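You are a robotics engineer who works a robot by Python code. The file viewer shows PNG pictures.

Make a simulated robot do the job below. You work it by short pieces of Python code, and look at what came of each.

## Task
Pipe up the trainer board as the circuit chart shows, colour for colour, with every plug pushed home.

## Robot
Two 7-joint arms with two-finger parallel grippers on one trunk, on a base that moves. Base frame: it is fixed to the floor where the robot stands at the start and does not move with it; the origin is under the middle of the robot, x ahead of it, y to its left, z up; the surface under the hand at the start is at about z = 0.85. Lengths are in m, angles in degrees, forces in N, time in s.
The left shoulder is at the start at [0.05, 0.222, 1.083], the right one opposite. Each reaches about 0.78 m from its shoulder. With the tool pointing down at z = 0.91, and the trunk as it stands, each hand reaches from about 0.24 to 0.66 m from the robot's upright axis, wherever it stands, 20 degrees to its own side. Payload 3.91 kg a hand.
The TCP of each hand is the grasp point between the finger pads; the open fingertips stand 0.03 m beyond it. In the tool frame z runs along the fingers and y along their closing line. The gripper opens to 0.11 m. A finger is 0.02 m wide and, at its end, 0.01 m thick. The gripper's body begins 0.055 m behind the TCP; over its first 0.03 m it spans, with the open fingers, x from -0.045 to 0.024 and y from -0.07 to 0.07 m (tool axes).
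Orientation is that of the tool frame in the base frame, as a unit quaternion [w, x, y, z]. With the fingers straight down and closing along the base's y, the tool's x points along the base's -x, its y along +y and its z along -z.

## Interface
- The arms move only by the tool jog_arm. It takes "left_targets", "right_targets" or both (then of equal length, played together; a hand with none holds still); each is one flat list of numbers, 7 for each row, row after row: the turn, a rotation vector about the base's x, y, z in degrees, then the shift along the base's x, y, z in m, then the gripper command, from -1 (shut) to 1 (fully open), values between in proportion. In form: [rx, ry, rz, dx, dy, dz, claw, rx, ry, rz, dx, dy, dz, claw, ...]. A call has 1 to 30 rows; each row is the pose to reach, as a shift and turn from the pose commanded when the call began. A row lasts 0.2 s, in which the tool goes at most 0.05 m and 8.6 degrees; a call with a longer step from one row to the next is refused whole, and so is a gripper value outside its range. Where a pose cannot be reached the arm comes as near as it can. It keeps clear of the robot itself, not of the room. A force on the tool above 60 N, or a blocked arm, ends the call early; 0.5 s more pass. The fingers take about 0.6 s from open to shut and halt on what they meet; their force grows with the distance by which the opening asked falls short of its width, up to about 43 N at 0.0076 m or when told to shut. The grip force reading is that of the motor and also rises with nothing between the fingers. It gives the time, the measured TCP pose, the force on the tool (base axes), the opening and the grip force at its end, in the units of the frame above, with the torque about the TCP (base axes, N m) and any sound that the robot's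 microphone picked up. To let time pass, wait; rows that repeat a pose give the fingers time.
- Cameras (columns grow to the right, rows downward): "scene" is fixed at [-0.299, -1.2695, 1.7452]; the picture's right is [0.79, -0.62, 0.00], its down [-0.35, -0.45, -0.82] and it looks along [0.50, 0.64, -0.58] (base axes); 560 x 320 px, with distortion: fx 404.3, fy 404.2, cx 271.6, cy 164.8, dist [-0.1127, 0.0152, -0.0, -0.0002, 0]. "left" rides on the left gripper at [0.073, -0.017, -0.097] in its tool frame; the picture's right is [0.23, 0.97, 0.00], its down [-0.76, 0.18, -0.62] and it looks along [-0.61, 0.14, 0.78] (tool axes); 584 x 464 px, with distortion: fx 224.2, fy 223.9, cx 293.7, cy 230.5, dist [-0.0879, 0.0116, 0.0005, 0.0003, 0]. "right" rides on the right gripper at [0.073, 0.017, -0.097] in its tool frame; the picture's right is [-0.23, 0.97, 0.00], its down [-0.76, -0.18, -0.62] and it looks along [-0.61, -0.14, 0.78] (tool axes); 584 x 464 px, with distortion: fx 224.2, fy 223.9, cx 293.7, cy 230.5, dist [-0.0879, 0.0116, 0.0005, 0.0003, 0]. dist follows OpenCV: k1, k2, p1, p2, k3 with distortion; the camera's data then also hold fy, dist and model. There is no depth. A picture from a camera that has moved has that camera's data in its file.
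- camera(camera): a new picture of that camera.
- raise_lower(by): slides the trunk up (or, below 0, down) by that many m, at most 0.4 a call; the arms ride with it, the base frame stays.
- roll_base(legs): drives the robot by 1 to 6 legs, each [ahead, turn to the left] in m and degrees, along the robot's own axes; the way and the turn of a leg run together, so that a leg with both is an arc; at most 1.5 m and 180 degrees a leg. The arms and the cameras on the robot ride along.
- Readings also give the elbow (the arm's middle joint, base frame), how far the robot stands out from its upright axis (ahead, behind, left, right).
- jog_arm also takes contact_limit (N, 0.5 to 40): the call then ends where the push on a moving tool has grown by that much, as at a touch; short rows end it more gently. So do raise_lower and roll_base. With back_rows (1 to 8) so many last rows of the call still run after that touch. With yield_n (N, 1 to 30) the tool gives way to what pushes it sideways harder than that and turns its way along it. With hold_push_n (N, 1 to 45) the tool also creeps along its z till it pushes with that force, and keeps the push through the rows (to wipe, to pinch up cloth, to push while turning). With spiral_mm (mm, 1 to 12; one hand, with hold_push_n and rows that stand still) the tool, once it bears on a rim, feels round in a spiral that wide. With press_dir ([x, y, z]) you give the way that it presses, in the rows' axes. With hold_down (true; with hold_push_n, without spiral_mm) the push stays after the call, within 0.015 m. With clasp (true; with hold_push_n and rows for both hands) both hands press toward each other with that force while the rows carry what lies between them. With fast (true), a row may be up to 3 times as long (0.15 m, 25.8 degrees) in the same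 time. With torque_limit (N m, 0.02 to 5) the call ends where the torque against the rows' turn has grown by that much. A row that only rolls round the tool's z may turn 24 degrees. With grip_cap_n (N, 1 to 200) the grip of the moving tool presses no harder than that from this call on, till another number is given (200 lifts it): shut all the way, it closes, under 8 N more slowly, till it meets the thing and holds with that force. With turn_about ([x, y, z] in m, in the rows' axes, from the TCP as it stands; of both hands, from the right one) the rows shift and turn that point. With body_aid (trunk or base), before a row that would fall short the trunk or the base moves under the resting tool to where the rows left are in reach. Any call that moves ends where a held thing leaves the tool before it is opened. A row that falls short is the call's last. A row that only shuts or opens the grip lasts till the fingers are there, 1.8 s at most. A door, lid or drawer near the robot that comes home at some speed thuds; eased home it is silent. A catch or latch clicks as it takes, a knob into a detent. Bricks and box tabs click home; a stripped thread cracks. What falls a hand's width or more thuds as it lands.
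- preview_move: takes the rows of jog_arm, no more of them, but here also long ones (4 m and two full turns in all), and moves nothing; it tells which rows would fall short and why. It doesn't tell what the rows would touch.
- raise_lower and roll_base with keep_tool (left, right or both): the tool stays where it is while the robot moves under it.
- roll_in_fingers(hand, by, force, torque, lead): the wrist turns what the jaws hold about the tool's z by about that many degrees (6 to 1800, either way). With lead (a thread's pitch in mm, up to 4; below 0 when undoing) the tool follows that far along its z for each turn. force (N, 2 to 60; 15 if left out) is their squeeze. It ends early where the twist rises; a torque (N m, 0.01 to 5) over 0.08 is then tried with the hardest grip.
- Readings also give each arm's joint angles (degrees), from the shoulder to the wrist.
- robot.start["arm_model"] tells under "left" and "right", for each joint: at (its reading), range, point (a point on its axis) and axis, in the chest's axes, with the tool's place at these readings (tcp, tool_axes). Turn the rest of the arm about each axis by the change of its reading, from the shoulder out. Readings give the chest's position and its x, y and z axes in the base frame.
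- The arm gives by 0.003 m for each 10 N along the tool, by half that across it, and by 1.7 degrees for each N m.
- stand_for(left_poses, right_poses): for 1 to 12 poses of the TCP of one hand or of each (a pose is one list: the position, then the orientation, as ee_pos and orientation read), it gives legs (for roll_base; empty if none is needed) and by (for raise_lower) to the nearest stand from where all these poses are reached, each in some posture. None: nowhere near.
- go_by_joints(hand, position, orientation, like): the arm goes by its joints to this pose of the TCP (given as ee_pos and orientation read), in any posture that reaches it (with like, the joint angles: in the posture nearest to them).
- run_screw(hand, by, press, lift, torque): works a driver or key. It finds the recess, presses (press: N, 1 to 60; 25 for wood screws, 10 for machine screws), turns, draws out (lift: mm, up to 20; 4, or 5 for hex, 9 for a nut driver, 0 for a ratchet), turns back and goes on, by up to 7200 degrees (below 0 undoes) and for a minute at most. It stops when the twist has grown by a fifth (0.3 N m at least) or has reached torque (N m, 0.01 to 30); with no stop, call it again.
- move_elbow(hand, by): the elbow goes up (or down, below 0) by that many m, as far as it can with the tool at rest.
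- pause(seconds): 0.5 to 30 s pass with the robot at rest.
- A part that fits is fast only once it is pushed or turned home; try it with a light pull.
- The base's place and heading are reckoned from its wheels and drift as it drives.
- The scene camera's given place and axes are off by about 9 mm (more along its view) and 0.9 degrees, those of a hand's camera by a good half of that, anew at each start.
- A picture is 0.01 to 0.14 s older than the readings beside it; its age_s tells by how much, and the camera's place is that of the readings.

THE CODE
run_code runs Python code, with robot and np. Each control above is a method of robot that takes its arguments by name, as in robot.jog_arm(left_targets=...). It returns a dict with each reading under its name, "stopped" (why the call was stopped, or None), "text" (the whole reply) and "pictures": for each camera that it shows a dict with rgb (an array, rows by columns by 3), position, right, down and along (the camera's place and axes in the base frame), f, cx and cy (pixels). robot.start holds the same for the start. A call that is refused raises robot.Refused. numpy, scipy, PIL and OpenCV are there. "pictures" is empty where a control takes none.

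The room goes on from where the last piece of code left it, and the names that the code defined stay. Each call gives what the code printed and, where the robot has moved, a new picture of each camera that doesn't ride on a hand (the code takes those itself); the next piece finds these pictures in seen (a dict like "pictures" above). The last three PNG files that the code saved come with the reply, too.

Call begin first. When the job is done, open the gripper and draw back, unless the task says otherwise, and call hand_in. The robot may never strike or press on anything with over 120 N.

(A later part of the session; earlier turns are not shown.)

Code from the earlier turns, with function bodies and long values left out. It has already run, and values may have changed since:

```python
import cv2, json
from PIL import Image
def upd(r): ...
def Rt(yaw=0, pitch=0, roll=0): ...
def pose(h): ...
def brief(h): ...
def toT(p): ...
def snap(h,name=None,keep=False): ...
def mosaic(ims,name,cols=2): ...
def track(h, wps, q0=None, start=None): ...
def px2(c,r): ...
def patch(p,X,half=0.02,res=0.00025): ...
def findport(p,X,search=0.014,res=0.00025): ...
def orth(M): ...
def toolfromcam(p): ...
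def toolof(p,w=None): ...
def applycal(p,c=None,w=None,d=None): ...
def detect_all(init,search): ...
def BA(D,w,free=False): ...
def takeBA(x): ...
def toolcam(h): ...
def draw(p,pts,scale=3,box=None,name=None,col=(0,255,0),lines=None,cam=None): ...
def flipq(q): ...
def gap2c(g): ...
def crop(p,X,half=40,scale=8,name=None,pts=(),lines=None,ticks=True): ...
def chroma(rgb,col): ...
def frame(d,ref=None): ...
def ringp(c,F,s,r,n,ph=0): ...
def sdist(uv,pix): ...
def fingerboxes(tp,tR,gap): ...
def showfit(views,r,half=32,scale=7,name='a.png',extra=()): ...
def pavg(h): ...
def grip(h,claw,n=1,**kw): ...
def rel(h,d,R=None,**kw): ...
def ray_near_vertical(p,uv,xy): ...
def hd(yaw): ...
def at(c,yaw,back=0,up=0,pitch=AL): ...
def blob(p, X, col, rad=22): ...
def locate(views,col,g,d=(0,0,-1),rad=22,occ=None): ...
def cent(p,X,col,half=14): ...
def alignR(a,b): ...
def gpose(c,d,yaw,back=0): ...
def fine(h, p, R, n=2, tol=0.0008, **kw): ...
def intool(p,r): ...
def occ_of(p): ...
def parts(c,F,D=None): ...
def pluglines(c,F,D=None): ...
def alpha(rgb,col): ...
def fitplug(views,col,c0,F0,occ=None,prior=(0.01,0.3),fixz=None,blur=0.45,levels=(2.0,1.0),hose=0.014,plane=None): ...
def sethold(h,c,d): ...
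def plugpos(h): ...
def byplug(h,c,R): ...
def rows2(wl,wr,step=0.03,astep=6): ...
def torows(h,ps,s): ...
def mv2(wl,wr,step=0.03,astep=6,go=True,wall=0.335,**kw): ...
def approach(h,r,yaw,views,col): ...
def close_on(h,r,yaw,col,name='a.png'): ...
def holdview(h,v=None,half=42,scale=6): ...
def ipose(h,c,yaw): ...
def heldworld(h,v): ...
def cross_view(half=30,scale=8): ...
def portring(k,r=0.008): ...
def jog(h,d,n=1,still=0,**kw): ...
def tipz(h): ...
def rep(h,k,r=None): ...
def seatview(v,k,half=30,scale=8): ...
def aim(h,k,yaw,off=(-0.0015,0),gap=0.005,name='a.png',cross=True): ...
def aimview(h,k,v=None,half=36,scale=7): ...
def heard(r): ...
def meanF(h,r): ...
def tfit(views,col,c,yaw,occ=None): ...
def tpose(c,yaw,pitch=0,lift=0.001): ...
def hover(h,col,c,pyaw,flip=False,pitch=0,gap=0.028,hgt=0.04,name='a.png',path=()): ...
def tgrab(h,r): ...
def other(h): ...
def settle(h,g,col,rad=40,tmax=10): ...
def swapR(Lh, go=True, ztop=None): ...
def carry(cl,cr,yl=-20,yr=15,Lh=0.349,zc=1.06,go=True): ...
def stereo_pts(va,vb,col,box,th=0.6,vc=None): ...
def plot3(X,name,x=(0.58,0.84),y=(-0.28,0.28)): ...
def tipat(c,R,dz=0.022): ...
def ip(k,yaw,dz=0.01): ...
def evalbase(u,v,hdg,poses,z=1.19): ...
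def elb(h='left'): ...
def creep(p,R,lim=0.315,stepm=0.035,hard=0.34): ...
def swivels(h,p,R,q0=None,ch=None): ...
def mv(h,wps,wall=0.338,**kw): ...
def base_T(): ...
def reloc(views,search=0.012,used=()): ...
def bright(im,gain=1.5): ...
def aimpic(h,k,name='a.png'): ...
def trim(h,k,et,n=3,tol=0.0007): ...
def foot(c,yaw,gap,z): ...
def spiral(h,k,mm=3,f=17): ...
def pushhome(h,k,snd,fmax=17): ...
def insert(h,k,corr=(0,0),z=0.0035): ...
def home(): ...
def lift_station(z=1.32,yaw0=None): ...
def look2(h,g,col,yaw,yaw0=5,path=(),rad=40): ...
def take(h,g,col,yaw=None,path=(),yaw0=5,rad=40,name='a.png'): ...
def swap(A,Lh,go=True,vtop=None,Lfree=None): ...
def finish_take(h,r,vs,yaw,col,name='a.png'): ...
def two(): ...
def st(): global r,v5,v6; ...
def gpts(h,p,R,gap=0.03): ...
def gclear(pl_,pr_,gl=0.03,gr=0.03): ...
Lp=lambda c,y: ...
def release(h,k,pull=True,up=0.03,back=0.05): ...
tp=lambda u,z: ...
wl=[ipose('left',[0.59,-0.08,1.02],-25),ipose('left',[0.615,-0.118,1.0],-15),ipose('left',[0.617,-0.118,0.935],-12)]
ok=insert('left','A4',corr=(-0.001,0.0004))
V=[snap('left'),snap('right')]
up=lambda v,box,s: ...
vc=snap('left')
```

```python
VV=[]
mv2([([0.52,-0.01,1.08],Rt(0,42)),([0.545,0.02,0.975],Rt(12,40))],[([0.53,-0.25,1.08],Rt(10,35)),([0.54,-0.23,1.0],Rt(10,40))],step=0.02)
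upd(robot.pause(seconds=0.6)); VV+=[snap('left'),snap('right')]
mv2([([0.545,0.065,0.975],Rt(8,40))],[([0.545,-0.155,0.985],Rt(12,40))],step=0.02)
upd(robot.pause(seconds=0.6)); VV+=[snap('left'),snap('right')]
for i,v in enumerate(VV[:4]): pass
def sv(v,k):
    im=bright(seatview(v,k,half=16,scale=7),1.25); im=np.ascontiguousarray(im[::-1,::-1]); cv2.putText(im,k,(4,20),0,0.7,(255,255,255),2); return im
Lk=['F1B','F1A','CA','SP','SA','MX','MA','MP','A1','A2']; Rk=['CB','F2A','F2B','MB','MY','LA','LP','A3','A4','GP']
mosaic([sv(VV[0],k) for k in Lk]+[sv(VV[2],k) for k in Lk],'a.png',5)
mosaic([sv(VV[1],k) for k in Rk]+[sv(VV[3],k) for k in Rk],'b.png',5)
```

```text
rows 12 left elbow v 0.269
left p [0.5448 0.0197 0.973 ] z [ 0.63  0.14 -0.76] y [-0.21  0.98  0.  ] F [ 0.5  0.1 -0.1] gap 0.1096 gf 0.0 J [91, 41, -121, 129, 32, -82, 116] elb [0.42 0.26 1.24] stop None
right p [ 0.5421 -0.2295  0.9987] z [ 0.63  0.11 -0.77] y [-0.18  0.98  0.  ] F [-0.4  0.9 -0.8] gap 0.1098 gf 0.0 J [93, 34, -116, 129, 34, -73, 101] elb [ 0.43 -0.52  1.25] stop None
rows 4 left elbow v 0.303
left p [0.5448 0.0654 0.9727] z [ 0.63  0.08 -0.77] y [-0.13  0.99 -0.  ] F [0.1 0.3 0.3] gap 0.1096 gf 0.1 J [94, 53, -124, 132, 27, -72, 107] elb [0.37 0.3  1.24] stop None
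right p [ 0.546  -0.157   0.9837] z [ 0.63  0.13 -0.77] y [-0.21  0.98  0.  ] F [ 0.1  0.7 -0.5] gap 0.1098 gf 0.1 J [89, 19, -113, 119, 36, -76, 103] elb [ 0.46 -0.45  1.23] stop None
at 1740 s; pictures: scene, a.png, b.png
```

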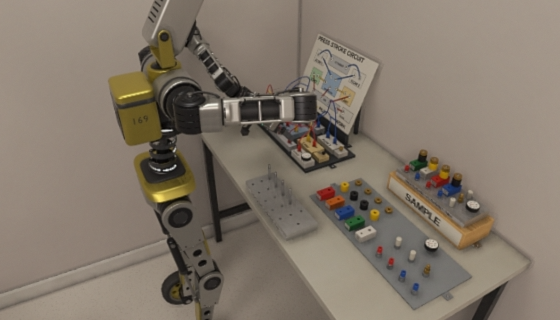

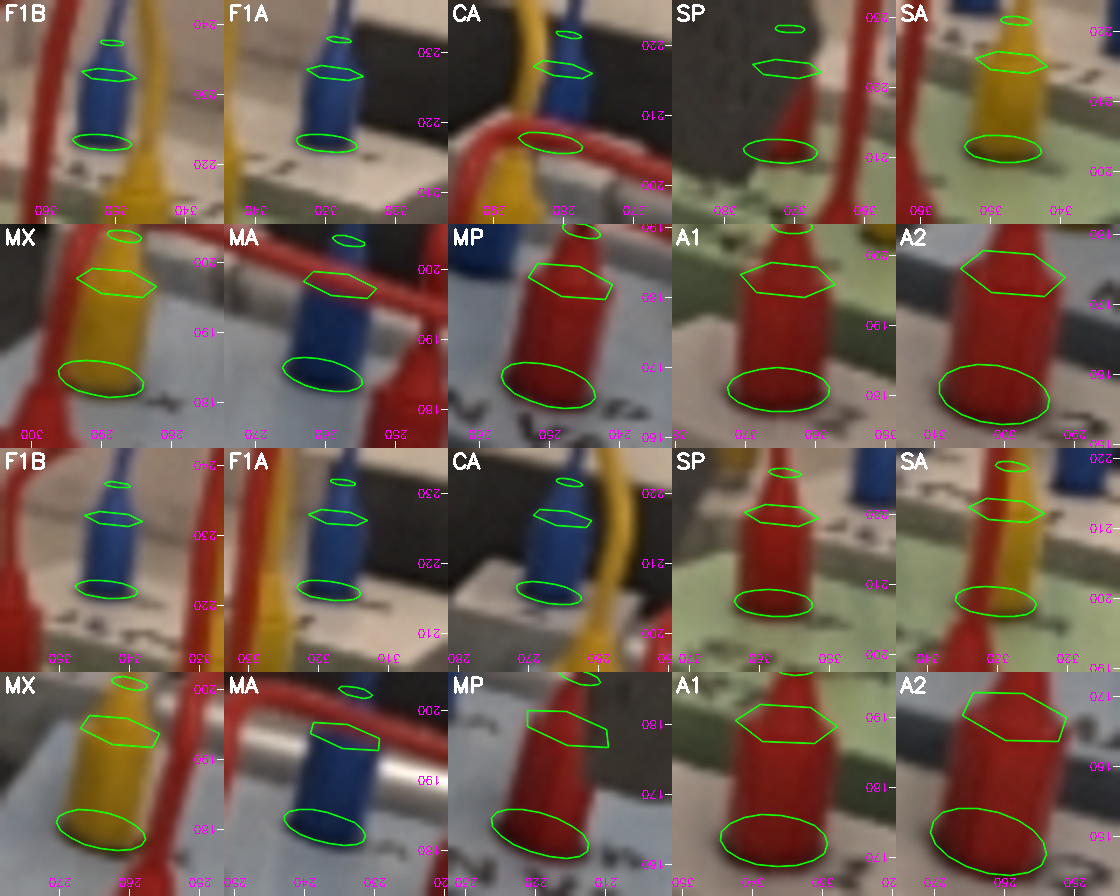

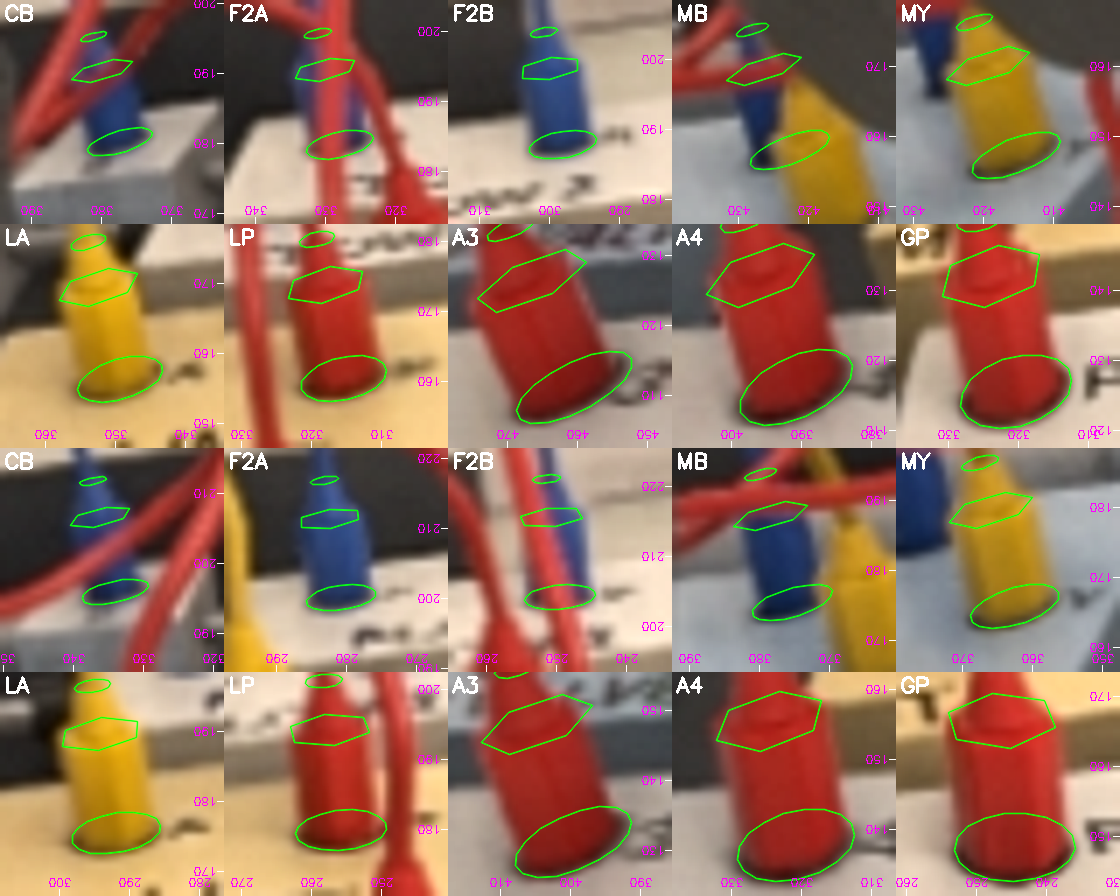

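```python
mv2([([0.52,0.03,1.06],Rt(0,30)),([0.50,-0.01,1.16],Rt(-10,15))],[([0.52,-0.19,1.06],Rt(10,28)),([0.47,-0.30,1.16],Rt(10,12))],step=0.025)
r=upd(robot.roll_base(legs=[[-0.08,0]])); print(r['stopped'],base_T())
upd(robot.pause(seconds=3.0)); brief('left'); brief('right')
s0=robot.start['pictures']['scene']['rgb']; s1=snap('scene')['rgb']; vl=snap('left')
f=lambda s:np.array(Image.fromarray(s[20:320,190:550]).resize((900,750),Image.BICUBIC))
mosaic([f(s0),f(s1)],'a.png'); Image.fromarray(np.ascontiguousarray(draw(vl,[],2.5,(60,20,584,290))[::-1,::-1])).save('l.png')
```

```text
rows 11 left elbow v 0.306
left p [ 0.5014 -0.01    1.1613] z [ 0.26 -0.04 -0.97] y [0.17 0.99 0.01] F [-0.   0.7  0.4] gap 0.1096 gf 0.1 J [122, 46, -103, 126, 100, -81, 69] elb [0.38 0.27 1.36] stop None
right p [ 0.4669 -0.2976  1.1591] z [ 0.21  0.04 -0.98] y [-0.18  0.98 -0.  ] F [0.  0.4 0.2] gap 0.1098 gf 0.0 J [113, 50, -90, 131, 101, -89, 71] elb [ 0.37 -0.59  1.32] stop None
None (array([ 0.05265129, -0.14878347]), -0.1999999999999993)
left p [ 0.4209 -0.0101  1.1618] z [ 0.26 -0.04 -0.97] y [0.17 0.99 0.01] F [-0.   0.1 -0.3] gap 0.1096 gf 0.1 J [122, 46, -103, 126, 100, -81, 69] elb [0.29 0.28 1.36] stop None
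right p [ 0.3884 -0.2962  1.1593] z [ 0.21  0.03 -0.98] y [-0.17  0.98 -0.  ] F [ 0.7  0.2 -0.7] gap 0.1098 gf 0.1 J [113, 50, -90, 131, 101, -89, 71] elb [ 0.29 -0.58  1.32] stop None
at 1748 s; pictures: scene, a.png, l.png
```

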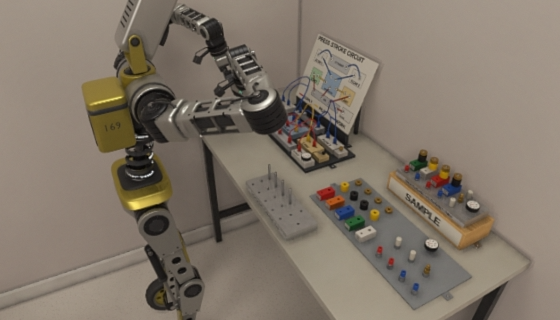

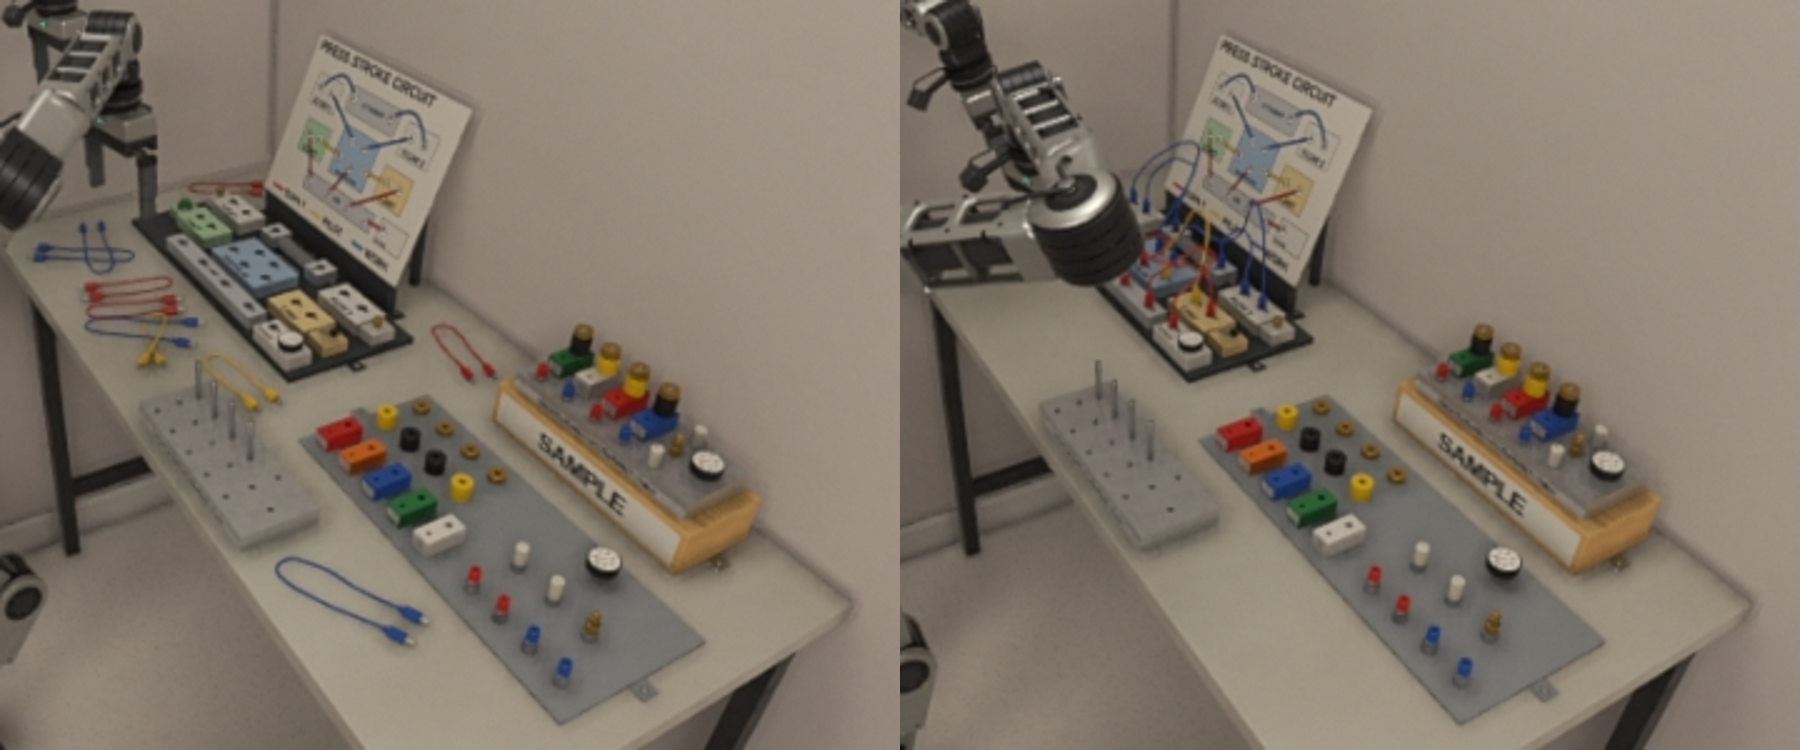

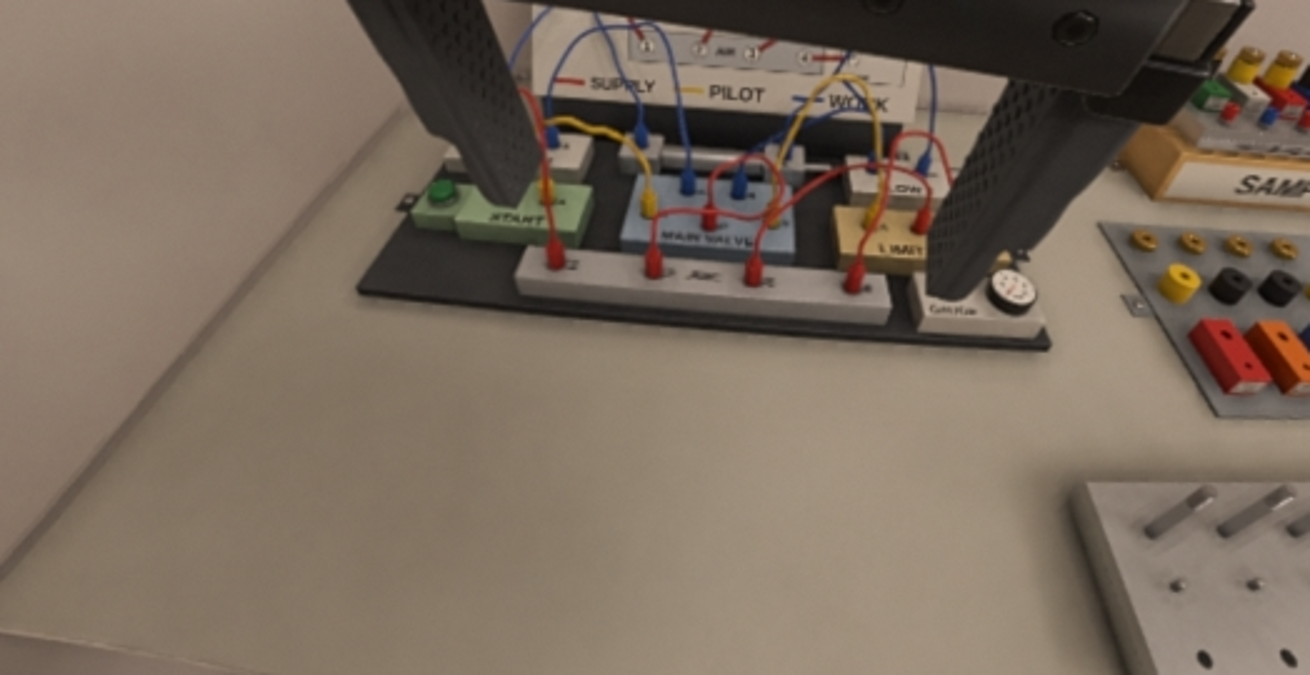

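Request:
hand_in()

```text
Handed in.
```

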